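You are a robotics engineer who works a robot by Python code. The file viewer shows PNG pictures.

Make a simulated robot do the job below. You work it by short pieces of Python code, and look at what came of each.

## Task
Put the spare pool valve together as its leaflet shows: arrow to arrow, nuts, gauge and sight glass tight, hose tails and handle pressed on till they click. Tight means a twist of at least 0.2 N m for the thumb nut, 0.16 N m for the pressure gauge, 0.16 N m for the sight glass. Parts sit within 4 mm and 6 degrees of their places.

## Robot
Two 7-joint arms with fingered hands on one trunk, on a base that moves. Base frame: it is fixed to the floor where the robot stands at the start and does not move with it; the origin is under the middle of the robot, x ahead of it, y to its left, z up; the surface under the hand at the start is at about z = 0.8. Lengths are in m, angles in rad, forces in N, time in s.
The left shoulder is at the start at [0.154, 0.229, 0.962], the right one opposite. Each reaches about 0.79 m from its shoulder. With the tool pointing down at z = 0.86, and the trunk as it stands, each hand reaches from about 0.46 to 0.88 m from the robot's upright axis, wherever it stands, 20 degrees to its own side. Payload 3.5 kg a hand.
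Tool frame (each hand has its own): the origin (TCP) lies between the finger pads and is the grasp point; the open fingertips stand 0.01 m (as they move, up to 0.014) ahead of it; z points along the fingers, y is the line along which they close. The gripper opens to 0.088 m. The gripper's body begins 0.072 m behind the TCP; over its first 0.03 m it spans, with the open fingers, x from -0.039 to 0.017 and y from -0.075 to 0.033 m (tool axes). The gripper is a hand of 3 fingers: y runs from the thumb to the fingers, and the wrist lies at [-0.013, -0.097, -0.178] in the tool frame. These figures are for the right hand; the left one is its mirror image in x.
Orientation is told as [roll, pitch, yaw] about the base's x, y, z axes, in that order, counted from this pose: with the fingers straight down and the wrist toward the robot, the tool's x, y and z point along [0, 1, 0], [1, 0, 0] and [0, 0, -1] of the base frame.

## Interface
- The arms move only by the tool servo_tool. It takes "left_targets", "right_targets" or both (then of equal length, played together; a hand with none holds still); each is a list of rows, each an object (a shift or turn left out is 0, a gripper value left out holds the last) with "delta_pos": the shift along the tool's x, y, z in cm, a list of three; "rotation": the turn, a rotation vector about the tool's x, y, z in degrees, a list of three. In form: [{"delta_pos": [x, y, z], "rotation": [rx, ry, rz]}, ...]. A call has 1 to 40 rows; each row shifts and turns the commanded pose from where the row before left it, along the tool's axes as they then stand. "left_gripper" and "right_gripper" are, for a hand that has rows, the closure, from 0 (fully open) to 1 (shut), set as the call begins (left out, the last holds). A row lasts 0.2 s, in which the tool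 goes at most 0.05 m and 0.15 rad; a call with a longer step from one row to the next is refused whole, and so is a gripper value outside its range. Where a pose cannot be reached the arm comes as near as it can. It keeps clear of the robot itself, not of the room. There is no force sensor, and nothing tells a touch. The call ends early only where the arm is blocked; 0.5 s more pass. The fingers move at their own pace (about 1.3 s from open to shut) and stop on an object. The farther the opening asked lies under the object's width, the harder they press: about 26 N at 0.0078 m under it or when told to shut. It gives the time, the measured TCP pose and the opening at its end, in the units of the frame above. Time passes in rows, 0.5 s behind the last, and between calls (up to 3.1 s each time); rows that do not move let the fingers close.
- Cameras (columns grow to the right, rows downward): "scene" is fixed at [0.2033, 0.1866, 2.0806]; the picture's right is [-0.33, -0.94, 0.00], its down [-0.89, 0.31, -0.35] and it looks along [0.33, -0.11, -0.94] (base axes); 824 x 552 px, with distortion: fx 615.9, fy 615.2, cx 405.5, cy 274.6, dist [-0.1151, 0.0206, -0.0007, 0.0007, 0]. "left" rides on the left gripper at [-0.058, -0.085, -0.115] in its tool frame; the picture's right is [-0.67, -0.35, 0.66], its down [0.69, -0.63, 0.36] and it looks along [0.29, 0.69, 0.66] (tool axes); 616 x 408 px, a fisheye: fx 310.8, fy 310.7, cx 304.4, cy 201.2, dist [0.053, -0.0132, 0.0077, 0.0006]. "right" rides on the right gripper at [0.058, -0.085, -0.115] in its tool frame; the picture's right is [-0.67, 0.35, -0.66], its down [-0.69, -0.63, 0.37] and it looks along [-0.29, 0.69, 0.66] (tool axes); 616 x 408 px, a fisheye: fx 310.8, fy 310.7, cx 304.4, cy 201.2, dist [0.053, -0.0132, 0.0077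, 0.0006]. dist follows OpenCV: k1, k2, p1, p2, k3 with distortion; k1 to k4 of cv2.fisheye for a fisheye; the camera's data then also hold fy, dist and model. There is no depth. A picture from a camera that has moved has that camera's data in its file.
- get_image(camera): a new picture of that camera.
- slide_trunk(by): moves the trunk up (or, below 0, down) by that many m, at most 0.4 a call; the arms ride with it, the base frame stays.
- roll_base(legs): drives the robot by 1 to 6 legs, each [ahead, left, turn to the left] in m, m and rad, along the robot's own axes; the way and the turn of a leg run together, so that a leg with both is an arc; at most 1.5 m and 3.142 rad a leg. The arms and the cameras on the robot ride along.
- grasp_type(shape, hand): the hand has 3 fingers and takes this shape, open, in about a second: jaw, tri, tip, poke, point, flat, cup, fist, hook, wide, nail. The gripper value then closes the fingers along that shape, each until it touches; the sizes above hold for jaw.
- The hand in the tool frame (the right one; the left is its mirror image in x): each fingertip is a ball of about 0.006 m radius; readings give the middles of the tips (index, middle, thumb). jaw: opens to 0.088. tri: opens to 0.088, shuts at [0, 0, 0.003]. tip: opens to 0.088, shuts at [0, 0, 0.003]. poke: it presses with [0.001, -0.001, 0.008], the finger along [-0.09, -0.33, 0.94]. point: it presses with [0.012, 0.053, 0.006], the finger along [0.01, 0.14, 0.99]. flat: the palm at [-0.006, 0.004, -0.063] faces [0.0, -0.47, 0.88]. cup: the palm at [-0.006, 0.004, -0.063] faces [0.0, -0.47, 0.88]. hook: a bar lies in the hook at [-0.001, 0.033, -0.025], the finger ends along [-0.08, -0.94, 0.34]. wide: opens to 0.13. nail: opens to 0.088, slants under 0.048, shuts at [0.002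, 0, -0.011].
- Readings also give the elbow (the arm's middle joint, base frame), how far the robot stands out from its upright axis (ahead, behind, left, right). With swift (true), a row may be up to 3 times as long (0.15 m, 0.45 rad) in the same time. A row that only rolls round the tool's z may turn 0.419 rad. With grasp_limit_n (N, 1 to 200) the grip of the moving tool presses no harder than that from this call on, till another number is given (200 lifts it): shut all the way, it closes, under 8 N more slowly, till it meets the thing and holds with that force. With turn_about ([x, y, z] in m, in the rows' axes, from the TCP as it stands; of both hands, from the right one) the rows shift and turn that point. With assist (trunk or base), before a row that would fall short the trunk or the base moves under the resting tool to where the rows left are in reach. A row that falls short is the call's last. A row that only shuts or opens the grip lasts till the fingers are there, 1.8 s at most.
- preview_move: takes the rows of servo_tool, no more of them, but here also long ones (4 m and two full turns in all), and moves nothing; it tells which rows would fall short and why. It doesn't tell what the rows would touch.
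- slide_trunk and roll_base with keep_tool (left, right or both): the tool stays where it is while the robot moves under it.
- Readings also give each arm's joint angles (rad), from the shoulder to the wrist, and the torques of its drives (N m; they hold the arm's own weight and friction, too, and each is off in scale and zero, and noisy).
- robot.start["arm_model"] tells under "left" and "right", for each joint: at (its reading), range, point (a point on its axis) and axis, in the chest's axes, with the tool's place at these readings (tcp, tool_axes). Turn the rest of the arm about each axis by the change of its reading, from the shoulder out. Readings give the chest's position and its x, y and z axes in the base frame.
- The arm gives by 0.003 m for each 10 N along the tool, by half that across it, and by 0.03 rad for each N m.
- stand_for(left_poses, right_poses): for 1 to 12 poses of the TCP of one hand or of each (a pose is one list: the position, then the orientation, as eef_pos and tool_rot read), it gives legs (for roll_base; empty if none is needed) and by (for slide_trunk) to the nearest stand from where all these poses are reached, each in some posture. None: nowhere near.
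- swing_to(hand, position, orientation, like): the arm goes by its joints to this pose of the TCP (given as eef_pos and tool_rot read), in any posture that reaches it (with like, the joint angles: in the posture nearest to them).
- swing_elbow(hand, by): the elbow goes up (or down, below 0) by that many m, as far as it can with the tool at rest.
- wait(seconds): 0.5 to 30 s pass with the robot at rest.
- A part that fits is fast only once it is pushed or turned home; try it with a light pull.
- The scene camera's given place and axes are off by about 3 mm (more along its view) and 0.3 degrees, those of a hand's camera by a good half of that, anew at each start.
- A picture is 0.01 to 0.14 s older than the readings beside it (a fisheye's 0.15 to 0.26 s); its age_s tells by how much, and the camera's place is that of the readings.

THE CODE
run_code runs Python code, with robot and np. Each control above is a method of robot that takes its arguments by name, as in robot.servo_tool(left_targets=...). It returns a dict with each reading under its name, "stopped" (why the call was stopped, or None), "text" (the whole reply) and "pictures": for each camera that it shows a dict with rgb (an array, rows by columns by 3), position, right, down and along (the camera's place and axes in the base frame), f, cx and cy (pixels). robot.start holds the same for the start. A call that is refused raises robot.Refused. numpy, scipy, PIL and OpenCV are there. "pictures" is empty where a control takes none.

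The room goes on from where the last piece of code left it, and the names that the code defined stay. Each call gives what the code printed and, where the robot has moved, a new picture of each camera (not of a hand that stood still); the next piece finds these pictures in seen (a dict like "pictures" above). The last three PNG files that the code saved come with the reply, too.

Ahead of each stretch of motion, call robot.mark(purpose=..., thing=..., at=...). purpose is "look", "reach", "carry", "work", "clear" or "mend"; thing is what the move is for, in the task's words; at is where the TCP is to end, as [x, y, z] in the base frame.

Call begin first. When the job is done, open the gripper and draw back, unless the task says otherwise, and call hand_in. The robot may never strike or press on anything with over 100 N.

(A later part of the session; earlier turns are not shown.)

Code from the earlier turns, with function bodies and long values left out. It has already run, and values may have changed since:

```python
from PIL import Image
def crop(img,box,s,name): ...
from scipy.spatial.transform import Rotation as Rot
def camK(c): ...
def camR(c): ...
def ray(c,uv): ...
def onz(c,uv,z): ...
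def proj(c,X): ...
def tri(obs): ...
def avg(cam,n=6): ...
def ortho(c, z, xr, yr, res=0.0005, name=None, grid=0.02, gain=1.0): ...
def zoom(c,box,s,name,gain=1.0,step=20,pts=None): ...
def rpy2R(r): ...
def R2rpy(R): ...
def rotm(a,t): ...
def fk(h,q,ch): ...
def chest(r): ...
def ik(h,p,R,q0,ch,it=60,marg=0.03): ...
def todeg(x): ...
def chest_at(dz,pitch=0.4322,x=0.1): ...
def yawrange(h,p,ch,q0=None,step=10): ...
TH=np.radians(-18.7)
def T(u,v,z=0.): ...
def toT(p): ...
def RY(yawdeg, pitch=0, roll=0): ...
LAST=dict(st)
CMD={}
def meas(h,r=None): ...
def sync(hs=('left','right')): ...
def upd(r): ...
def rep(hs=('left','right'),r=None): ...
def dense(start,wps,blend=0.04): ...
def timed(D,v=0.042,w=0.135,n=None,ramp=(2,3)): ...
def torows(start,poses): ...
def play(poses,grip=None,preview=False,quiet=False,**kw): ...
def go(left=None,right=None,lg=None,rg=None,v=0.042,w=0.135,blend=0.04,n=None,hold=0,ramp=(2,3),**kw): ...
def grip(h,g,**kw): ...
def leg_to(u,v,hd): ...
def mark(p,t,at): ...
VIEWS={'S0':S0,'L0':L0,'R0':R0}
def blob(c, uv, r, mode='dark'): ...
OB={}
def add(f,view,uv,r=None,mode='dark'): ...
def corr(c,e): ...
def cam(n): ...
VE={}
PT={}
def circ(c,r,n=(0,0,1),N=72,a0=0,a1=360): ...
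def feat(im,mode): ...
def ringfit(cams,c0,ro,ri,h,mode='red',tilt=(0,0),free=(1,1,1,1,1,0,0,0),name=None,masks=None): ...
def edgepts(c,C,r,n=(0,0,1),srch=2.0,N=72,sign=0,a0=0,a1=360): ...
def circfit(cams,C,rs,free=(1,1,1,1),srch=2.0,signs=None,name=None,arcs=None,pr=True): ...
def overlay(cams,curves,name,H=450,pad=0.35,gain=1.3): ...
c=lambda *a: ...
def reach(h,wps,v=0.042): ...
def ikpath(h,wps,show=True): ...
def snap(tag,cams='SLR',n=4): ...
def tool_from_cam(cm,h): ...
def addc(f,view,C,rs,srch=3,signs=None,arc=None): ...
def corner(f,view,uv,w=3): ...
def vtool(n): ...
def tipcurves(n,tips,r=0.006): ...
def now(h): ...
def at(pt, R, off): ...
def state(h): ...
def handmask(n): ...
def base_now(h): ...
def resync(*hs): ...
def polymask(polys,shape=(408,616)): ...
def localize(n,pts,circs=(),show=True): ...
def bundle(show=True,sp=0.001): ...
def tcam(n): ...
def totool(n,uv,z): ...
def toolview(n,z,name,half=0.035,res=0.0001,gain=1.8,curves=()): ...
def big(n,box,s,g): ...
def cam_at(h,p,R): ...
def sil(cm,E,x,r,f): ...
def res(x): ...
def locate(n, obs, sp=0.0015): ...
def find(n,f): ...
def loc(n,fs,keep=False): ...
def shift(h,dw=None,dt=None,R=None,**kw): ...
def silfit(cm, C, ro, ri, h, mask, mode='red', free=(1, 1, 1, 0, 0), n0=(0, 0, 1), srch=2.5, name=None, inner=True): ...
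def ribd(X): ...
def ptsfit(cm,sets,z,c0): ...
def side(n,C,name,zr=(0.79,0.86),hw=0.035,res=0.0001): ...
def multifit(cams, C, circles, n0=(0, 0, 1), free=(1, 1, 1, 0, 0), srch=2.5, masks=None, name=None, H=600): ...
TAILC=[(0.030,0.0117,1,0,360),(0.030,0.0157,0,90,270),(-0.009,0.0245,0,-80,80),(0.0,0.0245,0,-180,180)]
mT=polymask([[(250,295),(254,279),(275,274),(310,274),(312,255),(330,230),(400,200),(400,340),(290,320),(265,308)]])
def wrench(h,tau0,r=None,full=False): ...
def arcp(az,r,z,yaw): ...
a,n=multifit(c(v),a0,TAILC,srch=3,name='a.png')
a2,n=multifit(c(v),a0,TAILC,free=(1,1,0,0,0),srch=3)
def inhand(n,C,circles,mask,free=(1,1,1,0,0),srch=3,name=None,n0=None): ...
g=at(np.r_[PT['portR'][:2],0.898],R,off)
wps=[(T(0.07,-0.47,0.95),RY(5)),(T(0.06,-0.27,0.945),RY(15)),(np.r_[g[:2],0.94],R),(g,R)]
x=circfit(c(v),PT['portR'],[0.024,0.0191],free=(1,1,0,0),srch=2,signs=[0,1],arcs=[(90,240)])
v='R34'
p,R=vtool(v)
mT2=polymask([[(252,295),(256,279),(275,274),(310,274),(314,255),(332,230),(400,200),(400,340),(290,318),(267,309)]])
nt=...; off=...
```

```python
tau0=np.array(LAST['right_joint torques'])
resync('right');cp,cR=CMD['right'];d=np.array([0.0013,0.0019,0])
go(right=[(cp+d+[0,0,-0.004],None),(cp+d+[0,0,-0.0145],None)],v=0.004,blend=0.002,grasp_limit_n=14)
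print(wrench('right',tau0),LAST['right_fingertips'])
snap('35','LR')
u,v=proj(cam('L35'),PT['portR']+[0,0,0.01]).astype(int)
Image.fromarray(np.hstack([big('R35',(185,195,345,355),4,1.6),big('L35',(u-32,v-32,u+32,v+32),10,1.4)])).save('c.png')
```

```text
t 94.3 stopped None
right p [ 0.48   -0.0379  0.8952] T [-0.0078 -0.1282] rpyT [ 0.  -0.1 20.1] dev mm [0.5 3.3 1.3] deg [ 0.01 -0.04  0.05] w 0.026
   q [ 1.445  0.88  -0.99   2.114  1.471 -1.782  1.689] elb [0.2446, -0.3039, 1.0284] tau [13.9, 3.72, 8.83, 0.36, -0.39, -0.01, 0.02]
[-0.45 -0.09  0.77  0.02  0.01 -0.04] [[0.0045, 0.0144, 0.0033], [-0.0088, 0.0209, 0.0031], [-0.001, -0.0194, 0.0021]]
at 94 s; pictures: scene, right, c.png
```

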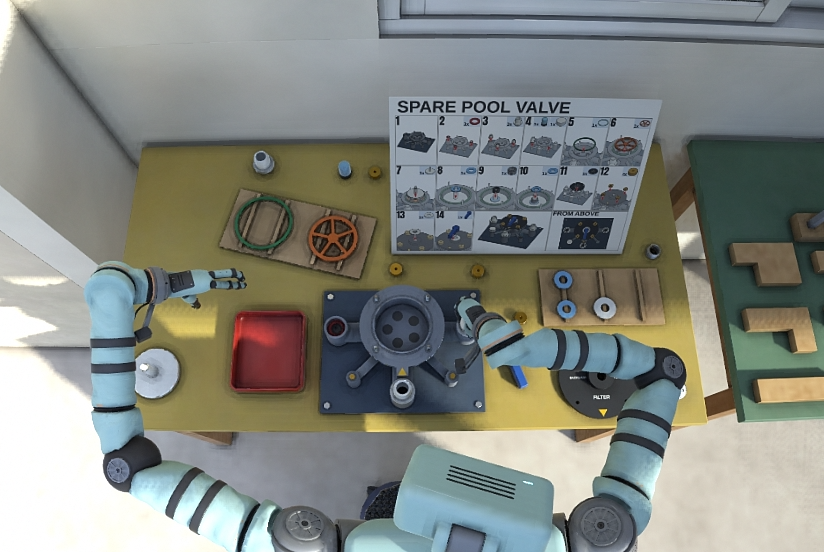

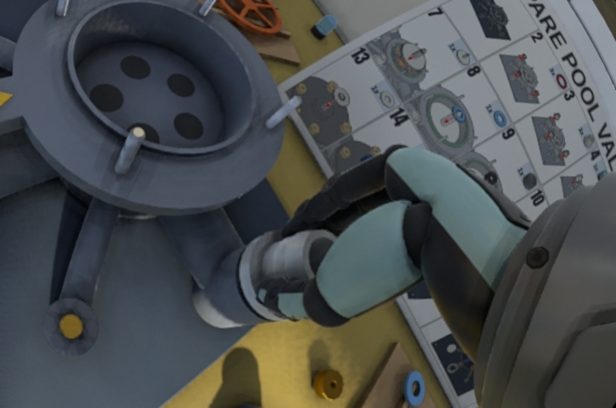

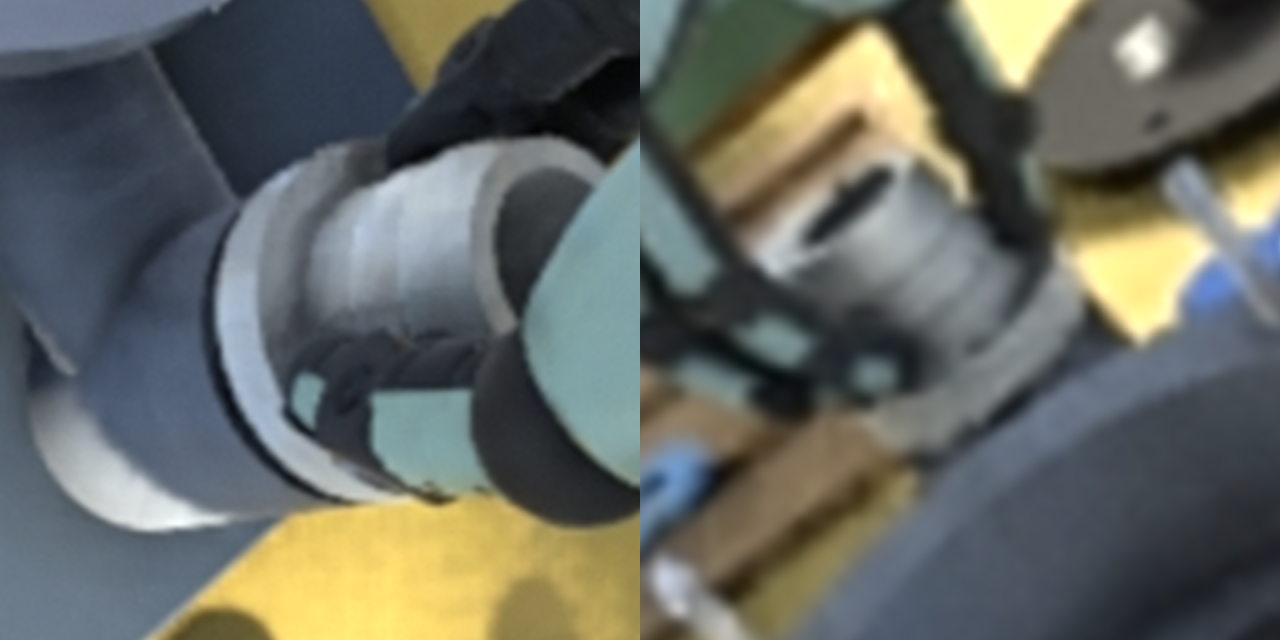

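```python
mark('work','hose tail',CMD['right'][0]-[0,0,0.005])
tau0=np.array(LAST['right_joint torques'])
cp,cR=CMD['right']
go(right=[(cp+[0,-0.001,-0.0125],None)],v=0.003,grasp_limit_n=22)
F=wrench('right',tau0);print(F,LAST['right_fingertips'])
snap('36','LR')
im1=np.hstack([big('R36',(185,195,345,355),4,1.6),big('L36',(u-32,v-32,u+32,v+32),10,1.4)]);Image.fromarray(im1).save('a.png')
if F[2]<-22:
    cp,cR=CMD['right'];dz=meas('right')[0][2]-cp[2]
    go(right=[(cp+[0,0,dz+0.004],None)],v=0.005)
    print(wrench('right',tau0),LAST['right_fingertips'])
    snap('37','LR');Image.fromarray(np.hstack([big('R37',(185,195,345,355),4,1.6),big('L37',(u-32,v-32,u+32,v+32),10,1.4)])).save('b.png')
```

```text
t 95.7 stopped None
right p [ 0.4796 -0.0406  0.889 ] T [-0.0073 -0.1309] rpyT [-0.1 -0.1 20.1] dev mm [0.1 1.6 7.6] deg [-0.1  -0.1   0.05] w 0.0237
   q [ 1.426  0.878 -0.991  2.107  1.449 -1.765  1.674] elb [0.2424, -0.3041, 1.0247] tau [6.87, 4.42, 1.07, -1.11, 0.21, -0.67, -0.22]
[  2.88  -2.73 -17.85  -0.03  -0.03   0.02] [[0.0045, 0.0144, 0.0018], [-0.0094, 0.0195, 0.0031], [-0.0005, -0.0191, 0.0015]]
at 96 s; pictures: scene, right, a.png
```

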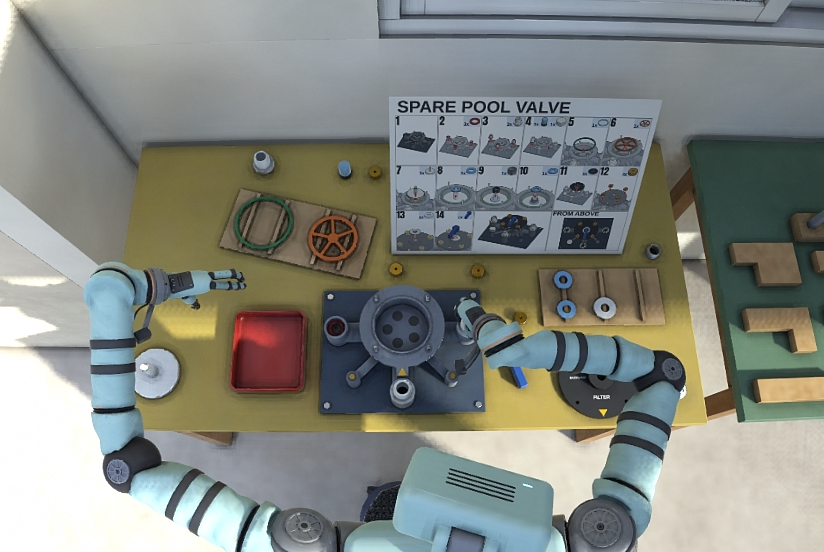

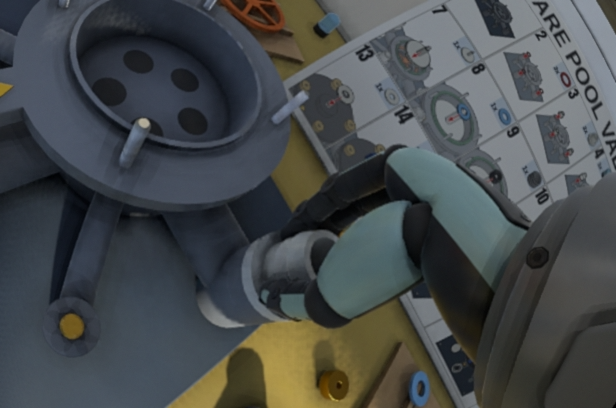

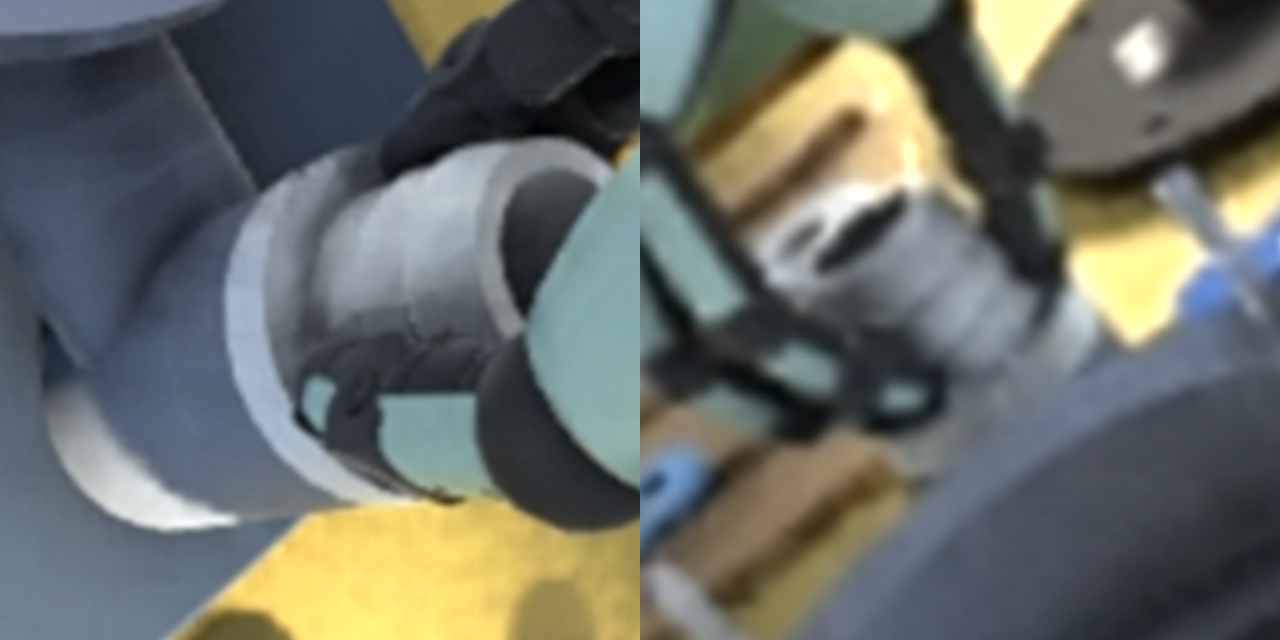

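```python
cp,cR=CMD['right']
go(right=[(cp+[0,0,-0.003],None)],v=0.003)
print(wrench('right',tau0))
cp,cR=CMD['right']
go(right=[(np.r_[cp[:2],cp[2]+0.0105+0.003],None)],v=0.005)
print(wrench('right',tau0),LAST['right_fingertips'])
snap('37','LR');Image.fromarray(np.hstack([big('R37',(185,195,345,355),4,1.6),big('L37',(u-32,v-32,u+32,v+32),10,1.4)])).save('b.png')
```

```text
t 96.6 stopped None
right p [ 0.4792 -0.0406  0.8888] T [-0.0077 -0.131 ] rpyT [-0.1 -0.1 20.1] dev mm [-0.3  1.6 10.4] deg [-0.1  -0.1   0.05] w 0.024
   q [ 1.424  0.878 -0.991  2.107  1.447 -1.763  1.672] elb [0.2424, -0.3041, 1.0247] tau [2.39, 4.36, -4.26, -0.81, 1.38, -0.55, -0.25]
[  1.18  -2.21 -28.88  -0.01  -0.04  -0.  ]
t 97.9 stopped None
right p [ 0.4797 -0.0407  0.8895] T [-0.0072 -0.1309] rpyT [ 0.   0.2 20.4] dev mm [ 0.2  1.5 -2.4] deg [0.01 0.19 0.28] w 0.0231
   q [ 1.435  0.883 -0.991  2.115  1.461 -1.77   1.681] elb [0.2488, -0.3044, 1.0235] tau [16.35, 6.86, 13.31, -0.39, -1.81, -0.81, -0.05]
[ 1.02 -4.59 10.2   0.   -0.    0.01] [[0.0067, 0.0142, 0.0026], [-0.0094, 0.0195, 0.0031], [-0.0005, -0.0188, 0.0016]]
at 98 s; pictures: scene, b.png
```

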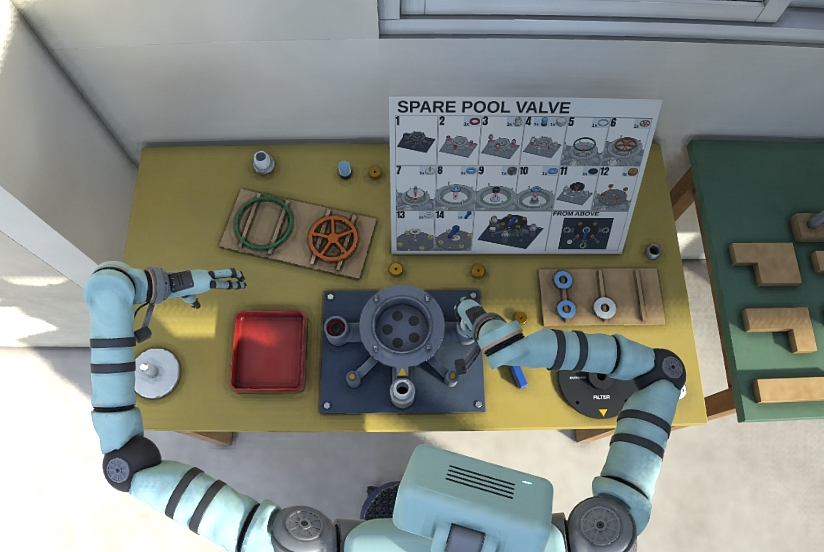

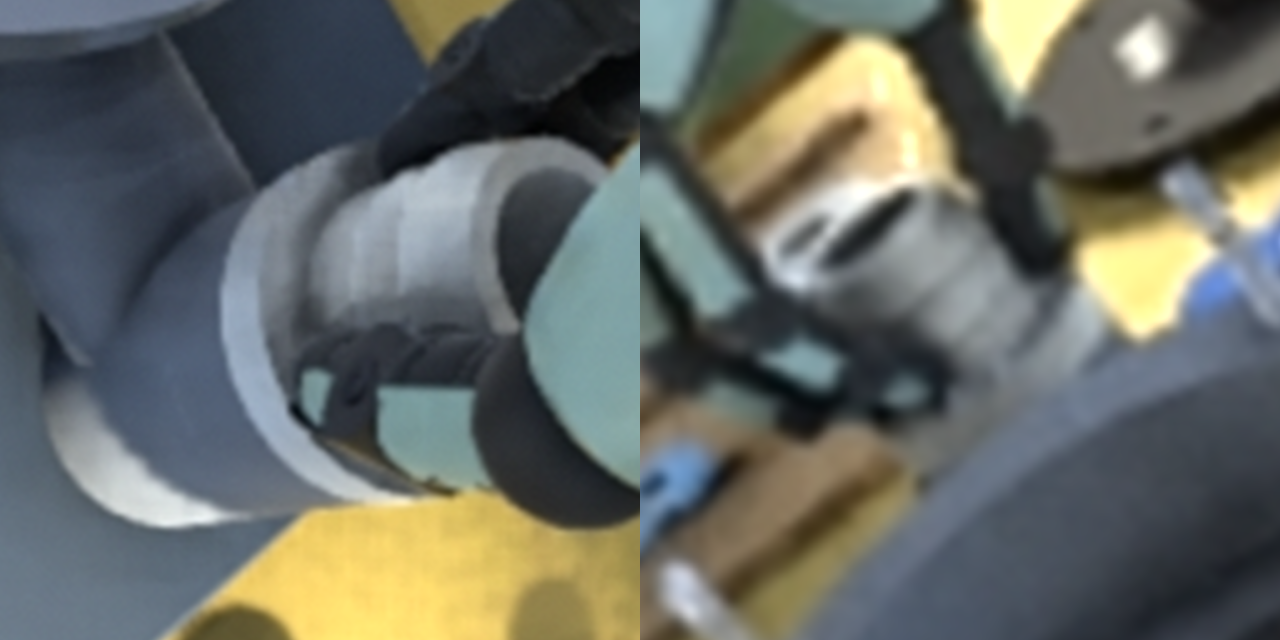

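```python
locate('R33',{'lidFR':blob(cam('R33'),(82.5,160),3.5),'lidNR':blob(cam('R33'),(5,258),4),'blue2':(71,33.5),'blue1':(110.5,9.5)})
X,r=tri([(cam('S34') and cam('S24'),(675.5,388.5)),(cam('R33'),(135.5,309.5)),(cam('R1'),(248,392.5))]);print(X,toT(X),r)
gx=circfit(c('S24','R33','R1'),X,[0.0215],srch=2,name='a.png')
ims=[]
for n,C in(('R33',gx[:3]),('R1',gx[:3]),('L0',PT.get('sg',T(0.385,0.135,0.82))),('R35',T(0.385,0.135,0.82))):
    ims.append(side(n,C,None,(0.78,0.86),0.035,0.0002))
ims2=[side(n,PT[f],None,(0.82,0.90),0.035,0.0002) for n,f in(('L2','gstud'),('R15','gstud'),('L33' if 'L33' in VIEWS else 'L34','gstud'),('R34','sgstud'))]
Image.fromarray(np.vstack([np.hstack(ims),np.hstack(ims2)])).save('b.png')
zoom(VIEWS['R33'],(60,200,190,350),6,'c.png',1.3,10)
```

```text
R33 corr [0.4 1.4 0.7] [ 0.08 -0.02 -0.06] {'lidFR': 1.0, 'lidNR': 0.3, 'blue2': 1.6, 'blue1': 0.1}
  tool [ 0.2377 -0.462   0.9507] [-0.1013 -0.6076]
[ 0.2159 -0.4142  0.8295] [-0.1374 -0.5693  0.8295] [array([0.3, 0. ]), array([-0.2, -0.1]), array([-0.3, -0.2])]
c [ 0.2158 -0.4141  0.8299] T [-0.1375 -0.5692] r [21.] med 0.4 133
at 98 s; pictures: a.png, b.png, c.png
```

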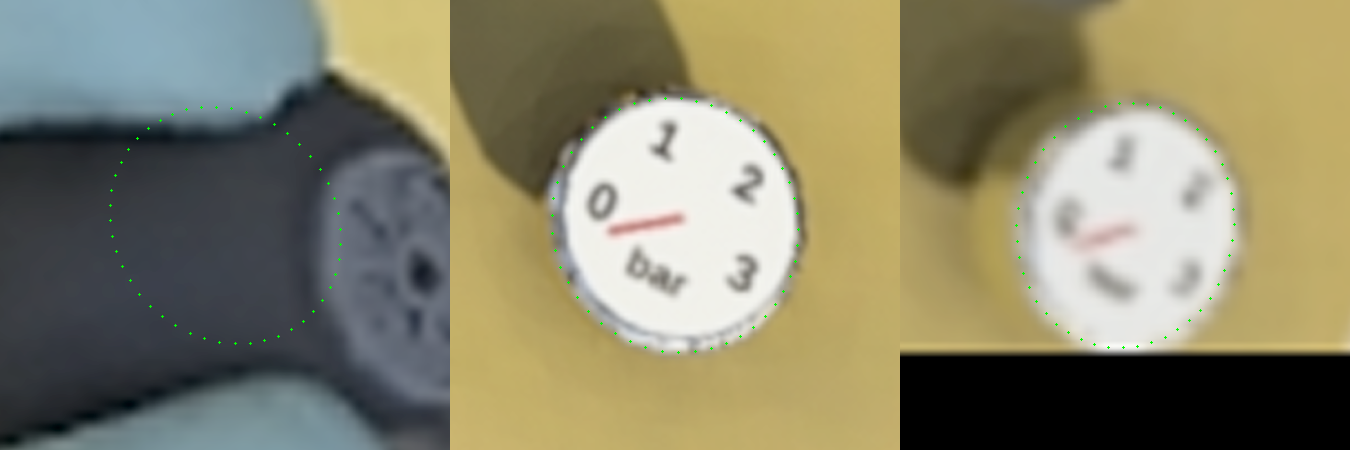

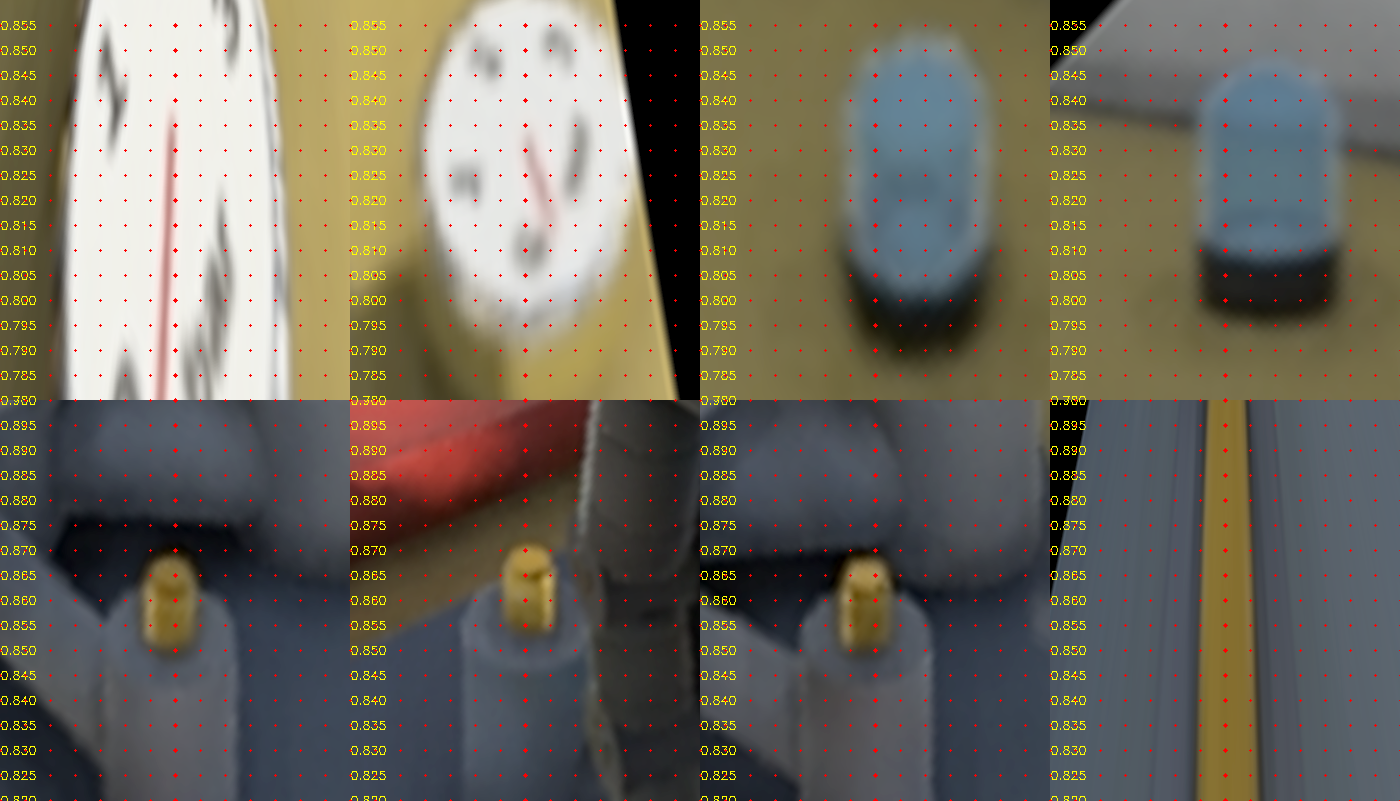

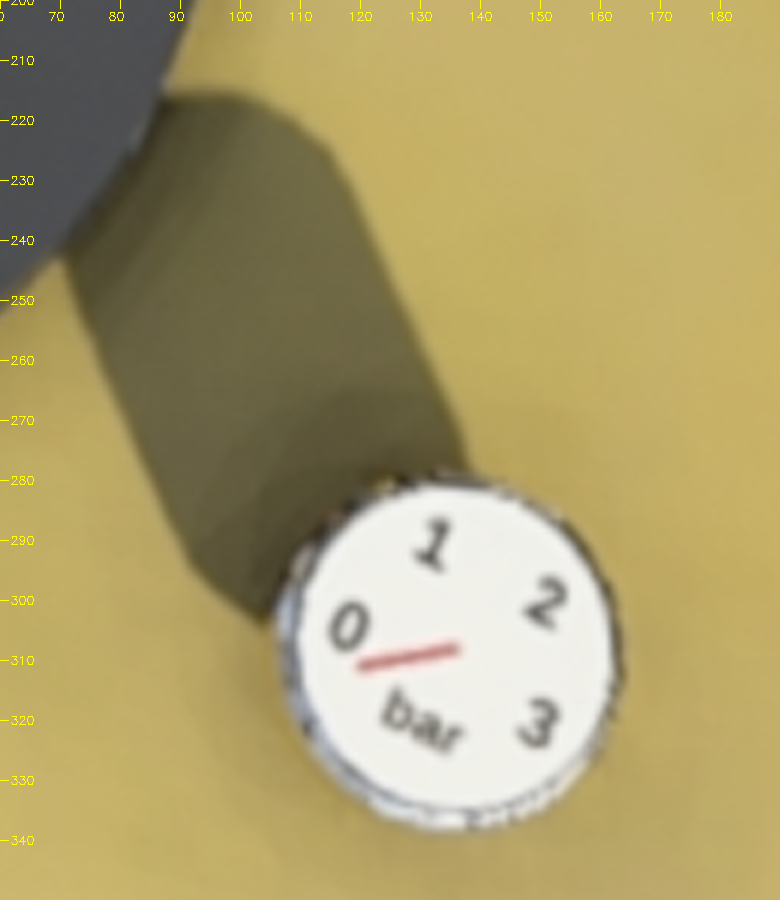

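```python
PT['gauge']=gx[:3].copy()
cp,cR=CMD['right']
R=RY(-15);g=at(np.r_[PT['gauge'][:2],0.822],R,[-0.0015,-0.001,0.003])
wps=[(cp+[0,0,0.05],None),(T(0.02,-0.40,0.93),RY(5)),(g+[0,0,0.07],R),(g,R)]
ikpath('right',wps);reach('right',wps)
CH_LOCAL=None
def chest_for(u,v,hd):
    x,y,a=LAST['robot x, y, heading'];Rz=lambda t:Rot.from_euler('z',t).as_matrix()
    cp_,cR_=chest(LAST);lp=Rz(-a)@(cp_-[x,y,0]);lR=Rz(-a)@cR_;a2=np.radians(hd)+TH
    return T(u,v,0)+Rz(a2)@lp,Rz(a2)@lR
QN={'right':np.array([1.45,0.75,-0.95,1.9,1.6,-1.6,1.1]),'left':np.array([1.45,0.75,-0.95,1.9,1.6,-1.6,1.1])}
def yrange(h,p,ch,y0,step=10):
    q,e=ik(h,p,RY(y0),QN[h],ch,150)
    if e>1e-3:return None
    out=[]
    for sg in(-1,1):
        y,qq=y0,q
        while abs(y-y0)<200:
            q2,e=ik(h,p,RY(y+sg*step),qq,ch,30,0.08)
            if e>1e-3 or np.abs(q2-qq).max()>0.7:break
            y+=sg*step;qq=q2
        out.append(y)
    return tuple(out),round(float(q[3]),2)
for stand in[(-0.457,0.2,-40),(-0.457,0.15,-40),(-0.457,0.2,-30),(-0.457,0.12,-30)]:
    ch=chest_for(*stand);print(stand)
    print('  R gauge',yrange('right',T(-0.106,0.097,0.885),ch,50),'L sg',yrange('left',T(-0.106,-0.1025,0.885),ch,-100),'L portL',yrange('left',T(-0.004,0.133,0.89),ch,-120),'L centre',yrange('left',T(-0.004,-0.002,0.89),ch,-100))
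    print('  L tail2',yrange('left',T(0.415,0.338,0.832),ch,-10),'L glass',yrange('left',T(0.385,0.127,0.83),ch,-30),'nutD',yrange('left',T(0.387,0.057,0.812),ch,-40),'green',yrange('left',T(0.26,0.32,0.82),ch,-30),'spider',yrange('left',T(0.218,0.149,0.82),ch,-50))
```

```text
[-0.007 -0.132  0.942] e 0.0000 [ 1.54  0.92 -0.95  2.09  1.61 -1.81  1.67] elb [-0.14 -0.45  1.06]
[ 0.02 -0.4   0.93] e 0.0000 [ 1.03  1.59 -0.63  2.03  1.64 -1.32  1.12] elb [-0.3  -0.59  1.09]
[-0.136 -0.568  0.895] e 0.0002 [ 0.71  2.44 -1.09  2.25  1.37 -0.29  1.07] elb [-0.45 -0.54  1.26]
[-0.136 -0.568  0.825] e 0.0000 [ 0.94  2.22 -1.4   2.24  0.82 -0.41  1.51] elb [-0.44 -0.58  1.2 ]
every row is in reach
(-0.457, 0.2, -40)
  R gauge ((-80, 140), 1.97) L sg ((-200, 30), 2.03) L portL ((-170, -90), 2.24) L centre ((-180, 30), 2.11)
  L tail2 ((-40, 60), 0.91) L glass ((-60, 40), 0.92) nutD ((-40, 10), 0.52) green ((-140, 60), 1.74) spider ((-160, 40), 1.8)
(-0.457, 0.15, -40)
  R gauge ((-70, 150), 1.92) L sg ((-200, 30), 2.21) L portL ((-160, -100), 2.28) L centre ((-170, -10), 2.23)
  L tail2 ((-30, 60), 0.84) L glass ((-60, 50), 1.0) nutD ((-50, 30), 0.74) green ((-50, -30), 1.7) spider ((-150, 40), 1.83)
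(-0.457, 0.2, -30)
  R gauge ((-70, 150), 2.14) L sg ((-200, 30), 1.83) L portL ((-170, -70), 2.11) L centre ((-180, 40), 1.93)
  L tail2 ((-30, 40), 0.66) L glass ((-40, 10), 0.49) nutD None green ((-130, 60), 1.65) spider ((-150, 40), 1.65)
(-0.457, 0.12, -30)
  R gauge ((-60, 150), 2.04) L sg ((-190, 30), 2.14) L portL ((-160, -80), 2.2) L centre ((-170, 40), 2.14)
  L tail2 ((-20, 40), 0.55) L glass ((-50, 40), 0.76) nutD None green ((-120, 70), 1.59) spider ((-160, 50), 1.72)
at 98 s; pictures: scene
```

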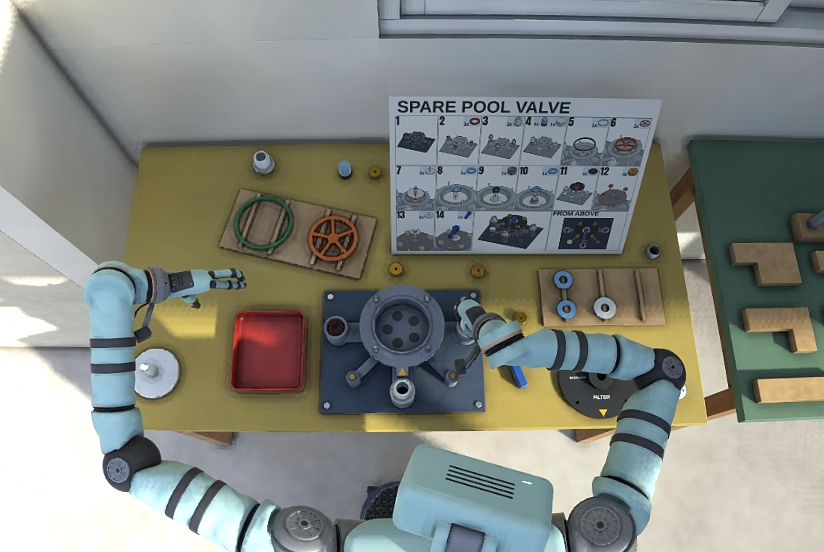

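```python
R=RY(20);g=at(np.r_[PT['gauge'][:2],0.822],R,[-0.0015,-0.001,0.003])
wps=[(cp+[0,0,0.05],None),(T(0.0,-0.42,0.92),RY(18)),(g+[0,0,0.07],R),(g+[0,0,0.035],R)]
ikpath('right',wps+[(g,R)])
mark('clear','hose tail',cp+[0,0,0.05])
play({'right':[(cp-[0,0,0.0025],cR)]*3},{'right':0.3},quiet=True)
mark('reach','pressure gauge',g)
go(right=wps,rg=0.25)
snap('38','SR')
zoom(VIEWS['R38'],(170,190,350,350),6,'a.png',1.2,10)
```

```text
[-0.007 -0.132  0.942] e 0.0000 [ 1.54  0.92 -0.95  2.09  1.61 -1.81  1.67] elb [-0.14 -0.45  1.06]
[ 0.   -0.42  0.92] e 0.0000 [ 0.82  1.71 -0.51  2.01  1.79 -1.07  0.67] elb [-0.34 -0.6   1.11]
[-0.137 -0.567  0.895] e 0.0000 [ 1.06  2.33 -1.38  2.05  2.73 -0.54 -0.76] elb [-0.47 -0.57  1.22]
[-0.137 -0.567  0.86 ] e 0.0001 [ 1.07  2.27 -1.47  2.05  2.7  -0.44 -0.84] elb [-0.45 -0.58  1.21]
[-0.137 -0.567  0.825] e 0.0002 [ 1.09  2.19 -1.57  2.03  2.7  -0.34 -0.95] elb [-0.44 -0.59  1.19]
t 103.1 stopped None
right p [ 0.2164 -0.4113  0.8595] T [-0.1378 -0.5664] rpyT [ 0.  -0.3 19.8] dev mm [-0.3  1.3 -0.5] deg [ 0.01 -0.34 -0.21] w 0.0652
   q [ 1.185  2.292 -1.546  2.077  2.594 -0.454 -0.745] elb [-0.0982, -0.3175, 1.199] tau [1.83, 7.39, 7.33, -1.03, 0.04, 0.17, -0.02]
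at 103 s; pictures: scene, right, a.png
```

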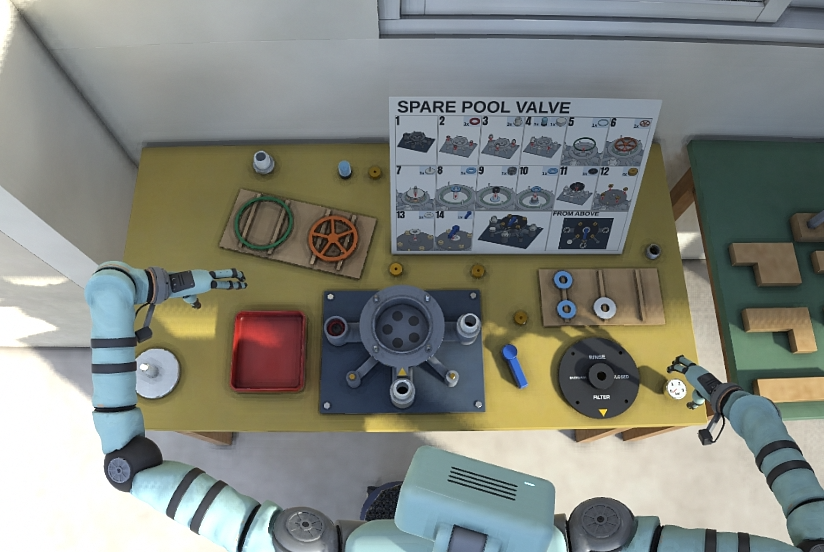

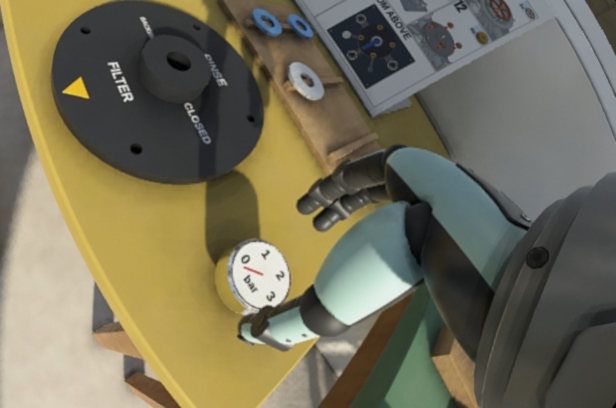

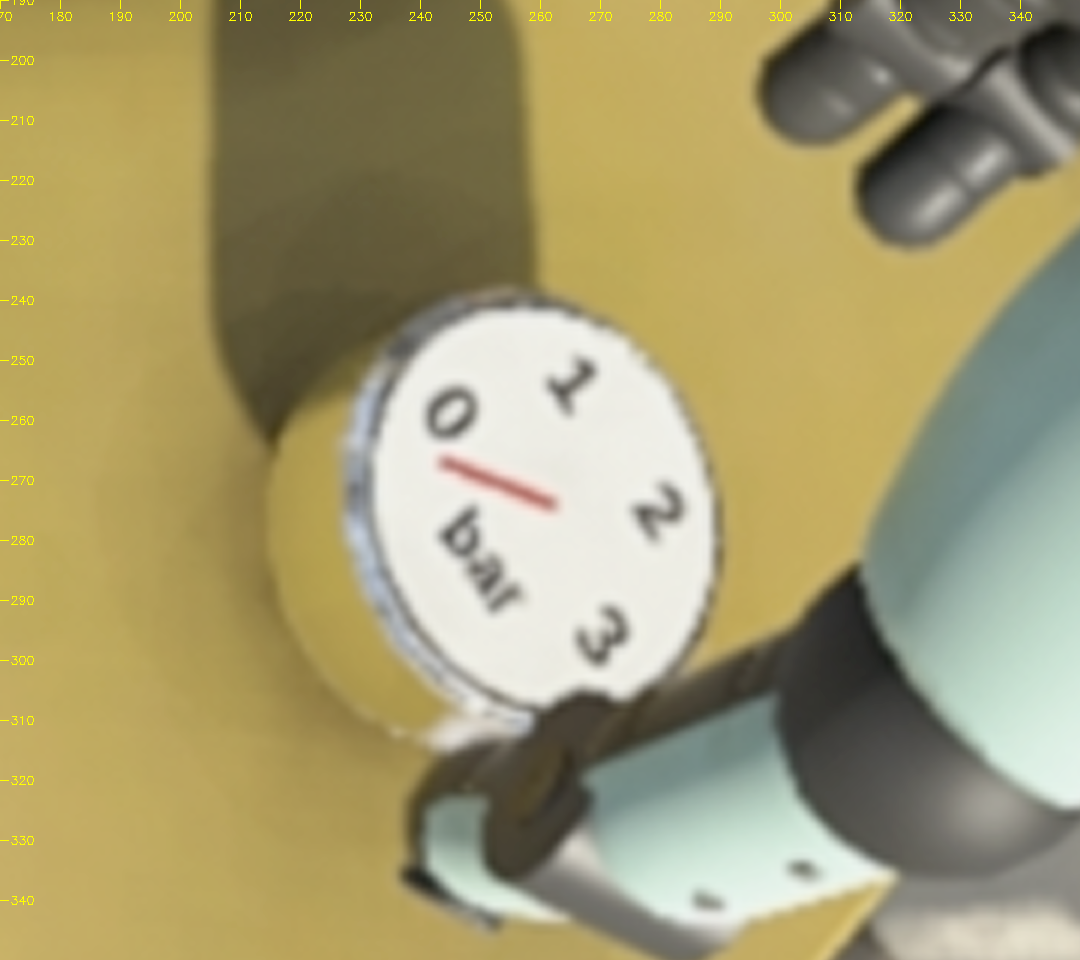

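```python
v='R38'
loc(v,['lidNR','lidNL','lidFR','lidarrow'])
gx=circfit(c('S38','R33','R1',v),PT['gauge'],[0.02],srch=2.5,signs=[-1],name='a.png')
g1=circfit(c(v),gx[:3],[gx[3]],free=(1,1,0,1),srch=2.5,signs=[-1])
p,R=vtool(v);tl=R.T@(g1[:3]-p);print(tl)
GR=gx[3]
shift('right',dt=tl-np.array([-0.0018,-0.0005,-0.0065]),v=0.02,rg=0.3)
snap('39','R')
mG=polymask([[(240,310),(248,301),(275,297),(304,285),(312,255),(330,230),(400,200),(400,340),(244,340)]])
GC=[(0,GR,-1,0,360)]
off,_=inhand('R39',[-0.0018,-0.0005,-0.0065],GC,mG,srch=5,name='b.png')
```

```text
R38 corr [-2.6 -1.2  0.4] [-0.06 -0.09  0.  ] {'lidNR': 1.9, 'lidNL': 0.2, 'lidFR': 1.1, 'lidarrow': 0.1}
  tool [ 0.2173 -0.411   0.8594] [-0.137  -0.5658]
c [ 0.2161 -0.4135  0.8326] T [-0.1374 -0.5685] r [19.5] med 0.33 241
c [ 0.2161 -0.4133  0.8326] T [-0.1375 -0.5683] r [19.5] med 0.16 67
[-0.0022 -0.0013  0.0268]
t 104.4 stopped None
right p [ 0.2164 -0.4125  0.827 ] T [-0.1374 -0.5675] rpyT [ 0.  -0.3 19.8] dev mm [0.1 0.3 0. ] deg [ 0.02 -0.07  0.05] w 0.0629
   q [ 1.213  2.224 -1.656  2.058  2.592 -0.36  -0.845] elb [-0.0842, -0.3303, 1.1895] tau [3.01, 6.76, 6.76, -0.82, 0.03, 0.19, -0.07]
fit [ 0.2164 -0.416   0.8337] [-0.002  0.     1.   ] med 0.14 38
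  in hand [-0.0016 -0.0002 -0.0059] [ 0. -0. -1.]
at 104 s; pictures: scene, right, a.png, b.png
```

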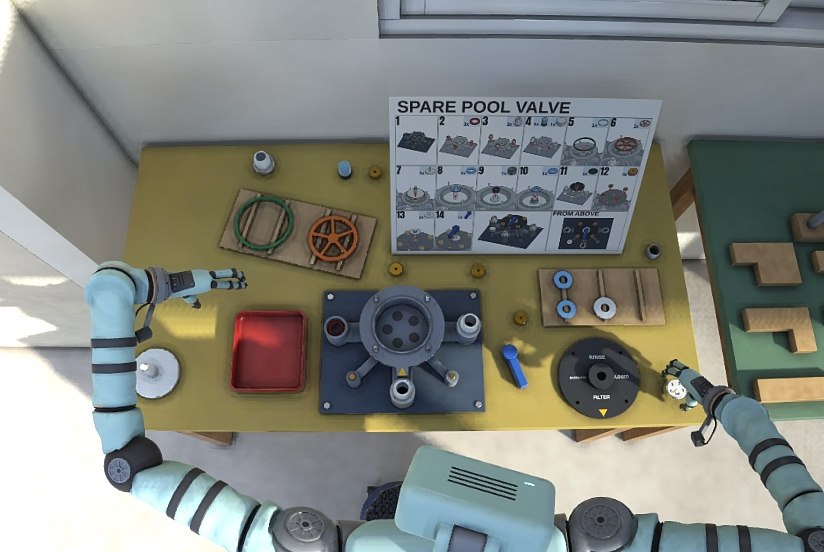

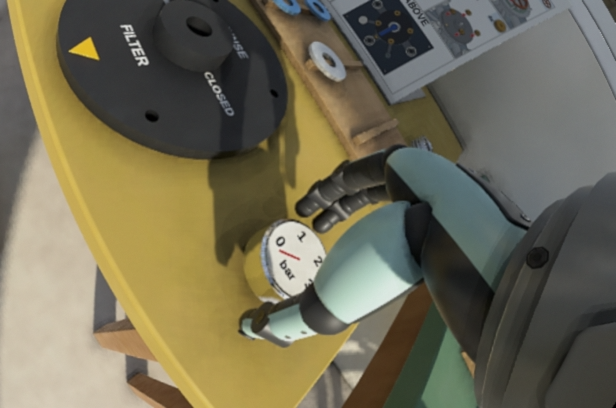

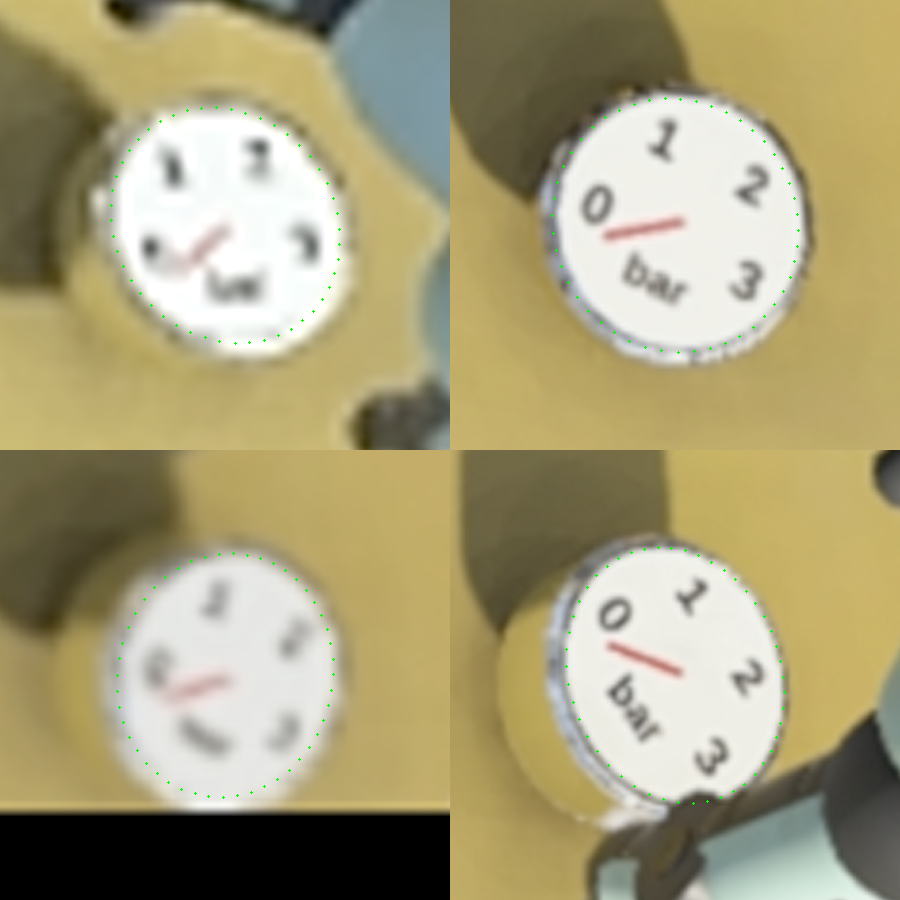

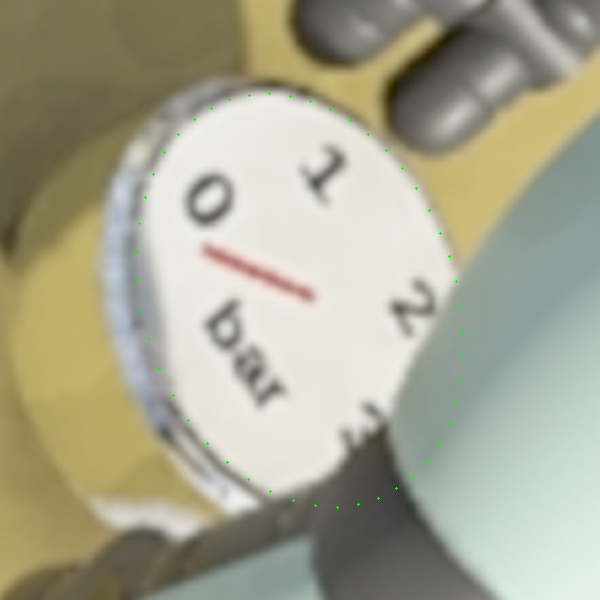

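```python
grip('right',1.0,grasp_limit_n=10)
resync('right');cp,cR=CMD['right']
mark('carry','pressure gauge',T(-0.106,0.097,0.885))
wps=[(cp+[0,0,0.07],None),(T(0.03,-0.42,0.95),RY(25)),(T(0.063,-0.182,0.975),RY(60))]
go(right=wps,blend=0.06)
print(LAST['right_fingertips']);assert LAST['right_grip_width']>0.03
mark('reach','hose tail',T(0.415,0.338,0.832))
r=upd(robot.roll_base(legs=[leg_to(-0.457,0.2,-40)]));print(r['robot x, y, heading'],r['stopped'],toT(np.r_[r['robot x, y, heading'][:2],0]));sync()
print(toT(CMD['right'][0]),toT(CMD['left'][0]))
snap('40','SLR')
offG,ntG=inhand('R40',[-0.0018,-0.0005,-0.0065],GC,mG,srch=4,name='b.png',free=(1,1,1,1,1))
```

```text
t 106.1 stopped None
right p [ 0.2165 -0.4117  0.8256] T [-0.1376 -0.5667] rpyT [ 0.  -0.3 19.8] dev mm [ 0.2  1.1 -1.4] deg [ 0.02 -0.07  0.05] w 0.0358
   q [ 1.213  2.222 -1.658  2.058  2.592 -0.358 -0.846] elb [-0.0865, -0.3325, 1.1867] tau [3.21, 7.04, 7.09, -1.08, 0.05, 0.28, -0.07]
tips [[0.0046, 0.0199, 0.0031], [-0.0106, 0.0216, 0.0024], [-0.0005, -0.0283, 0.0029]]
t 110.3 stopped None
right p [ 0.5291 -0.1106  0.9753] T [ 0.062  -0.1813] rpyT [-0.1  0.2 60.1] dev mm [-0.7  1.   0.3] deg [-0.2   0.05  0.13] w 0.0339
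   q [ 1.525  1.009 -0.841  1.66   2.037 -1.475  0.353] elb [0.2264, -0.3225, 1.0708] tau [15.13, 5.17, 9.66, 0.0, 0.02, 0.29, -0.06]
[[0.0054, 0.0194, 0.0026], [-0.0098, 0.0204, 0.0024], [-0.0005, -0.0283, 0.0029]]
[0.1585, 0.418, -1.015] None [-0.4585  0.2006  0.    ]
[-0.0793 -0.2454  0.9754] [0.2232 0.1751 1.0001]
fit [ 0.2849 -0.0884  1.0993] [0.768 0.122 0.629] med 0.0 1
  in hand [ 0.041  -0.0892 -0.1238] [ 0.1    0.769 -0.632]
at 113 s; pictures: scene, right, left, b.png
```

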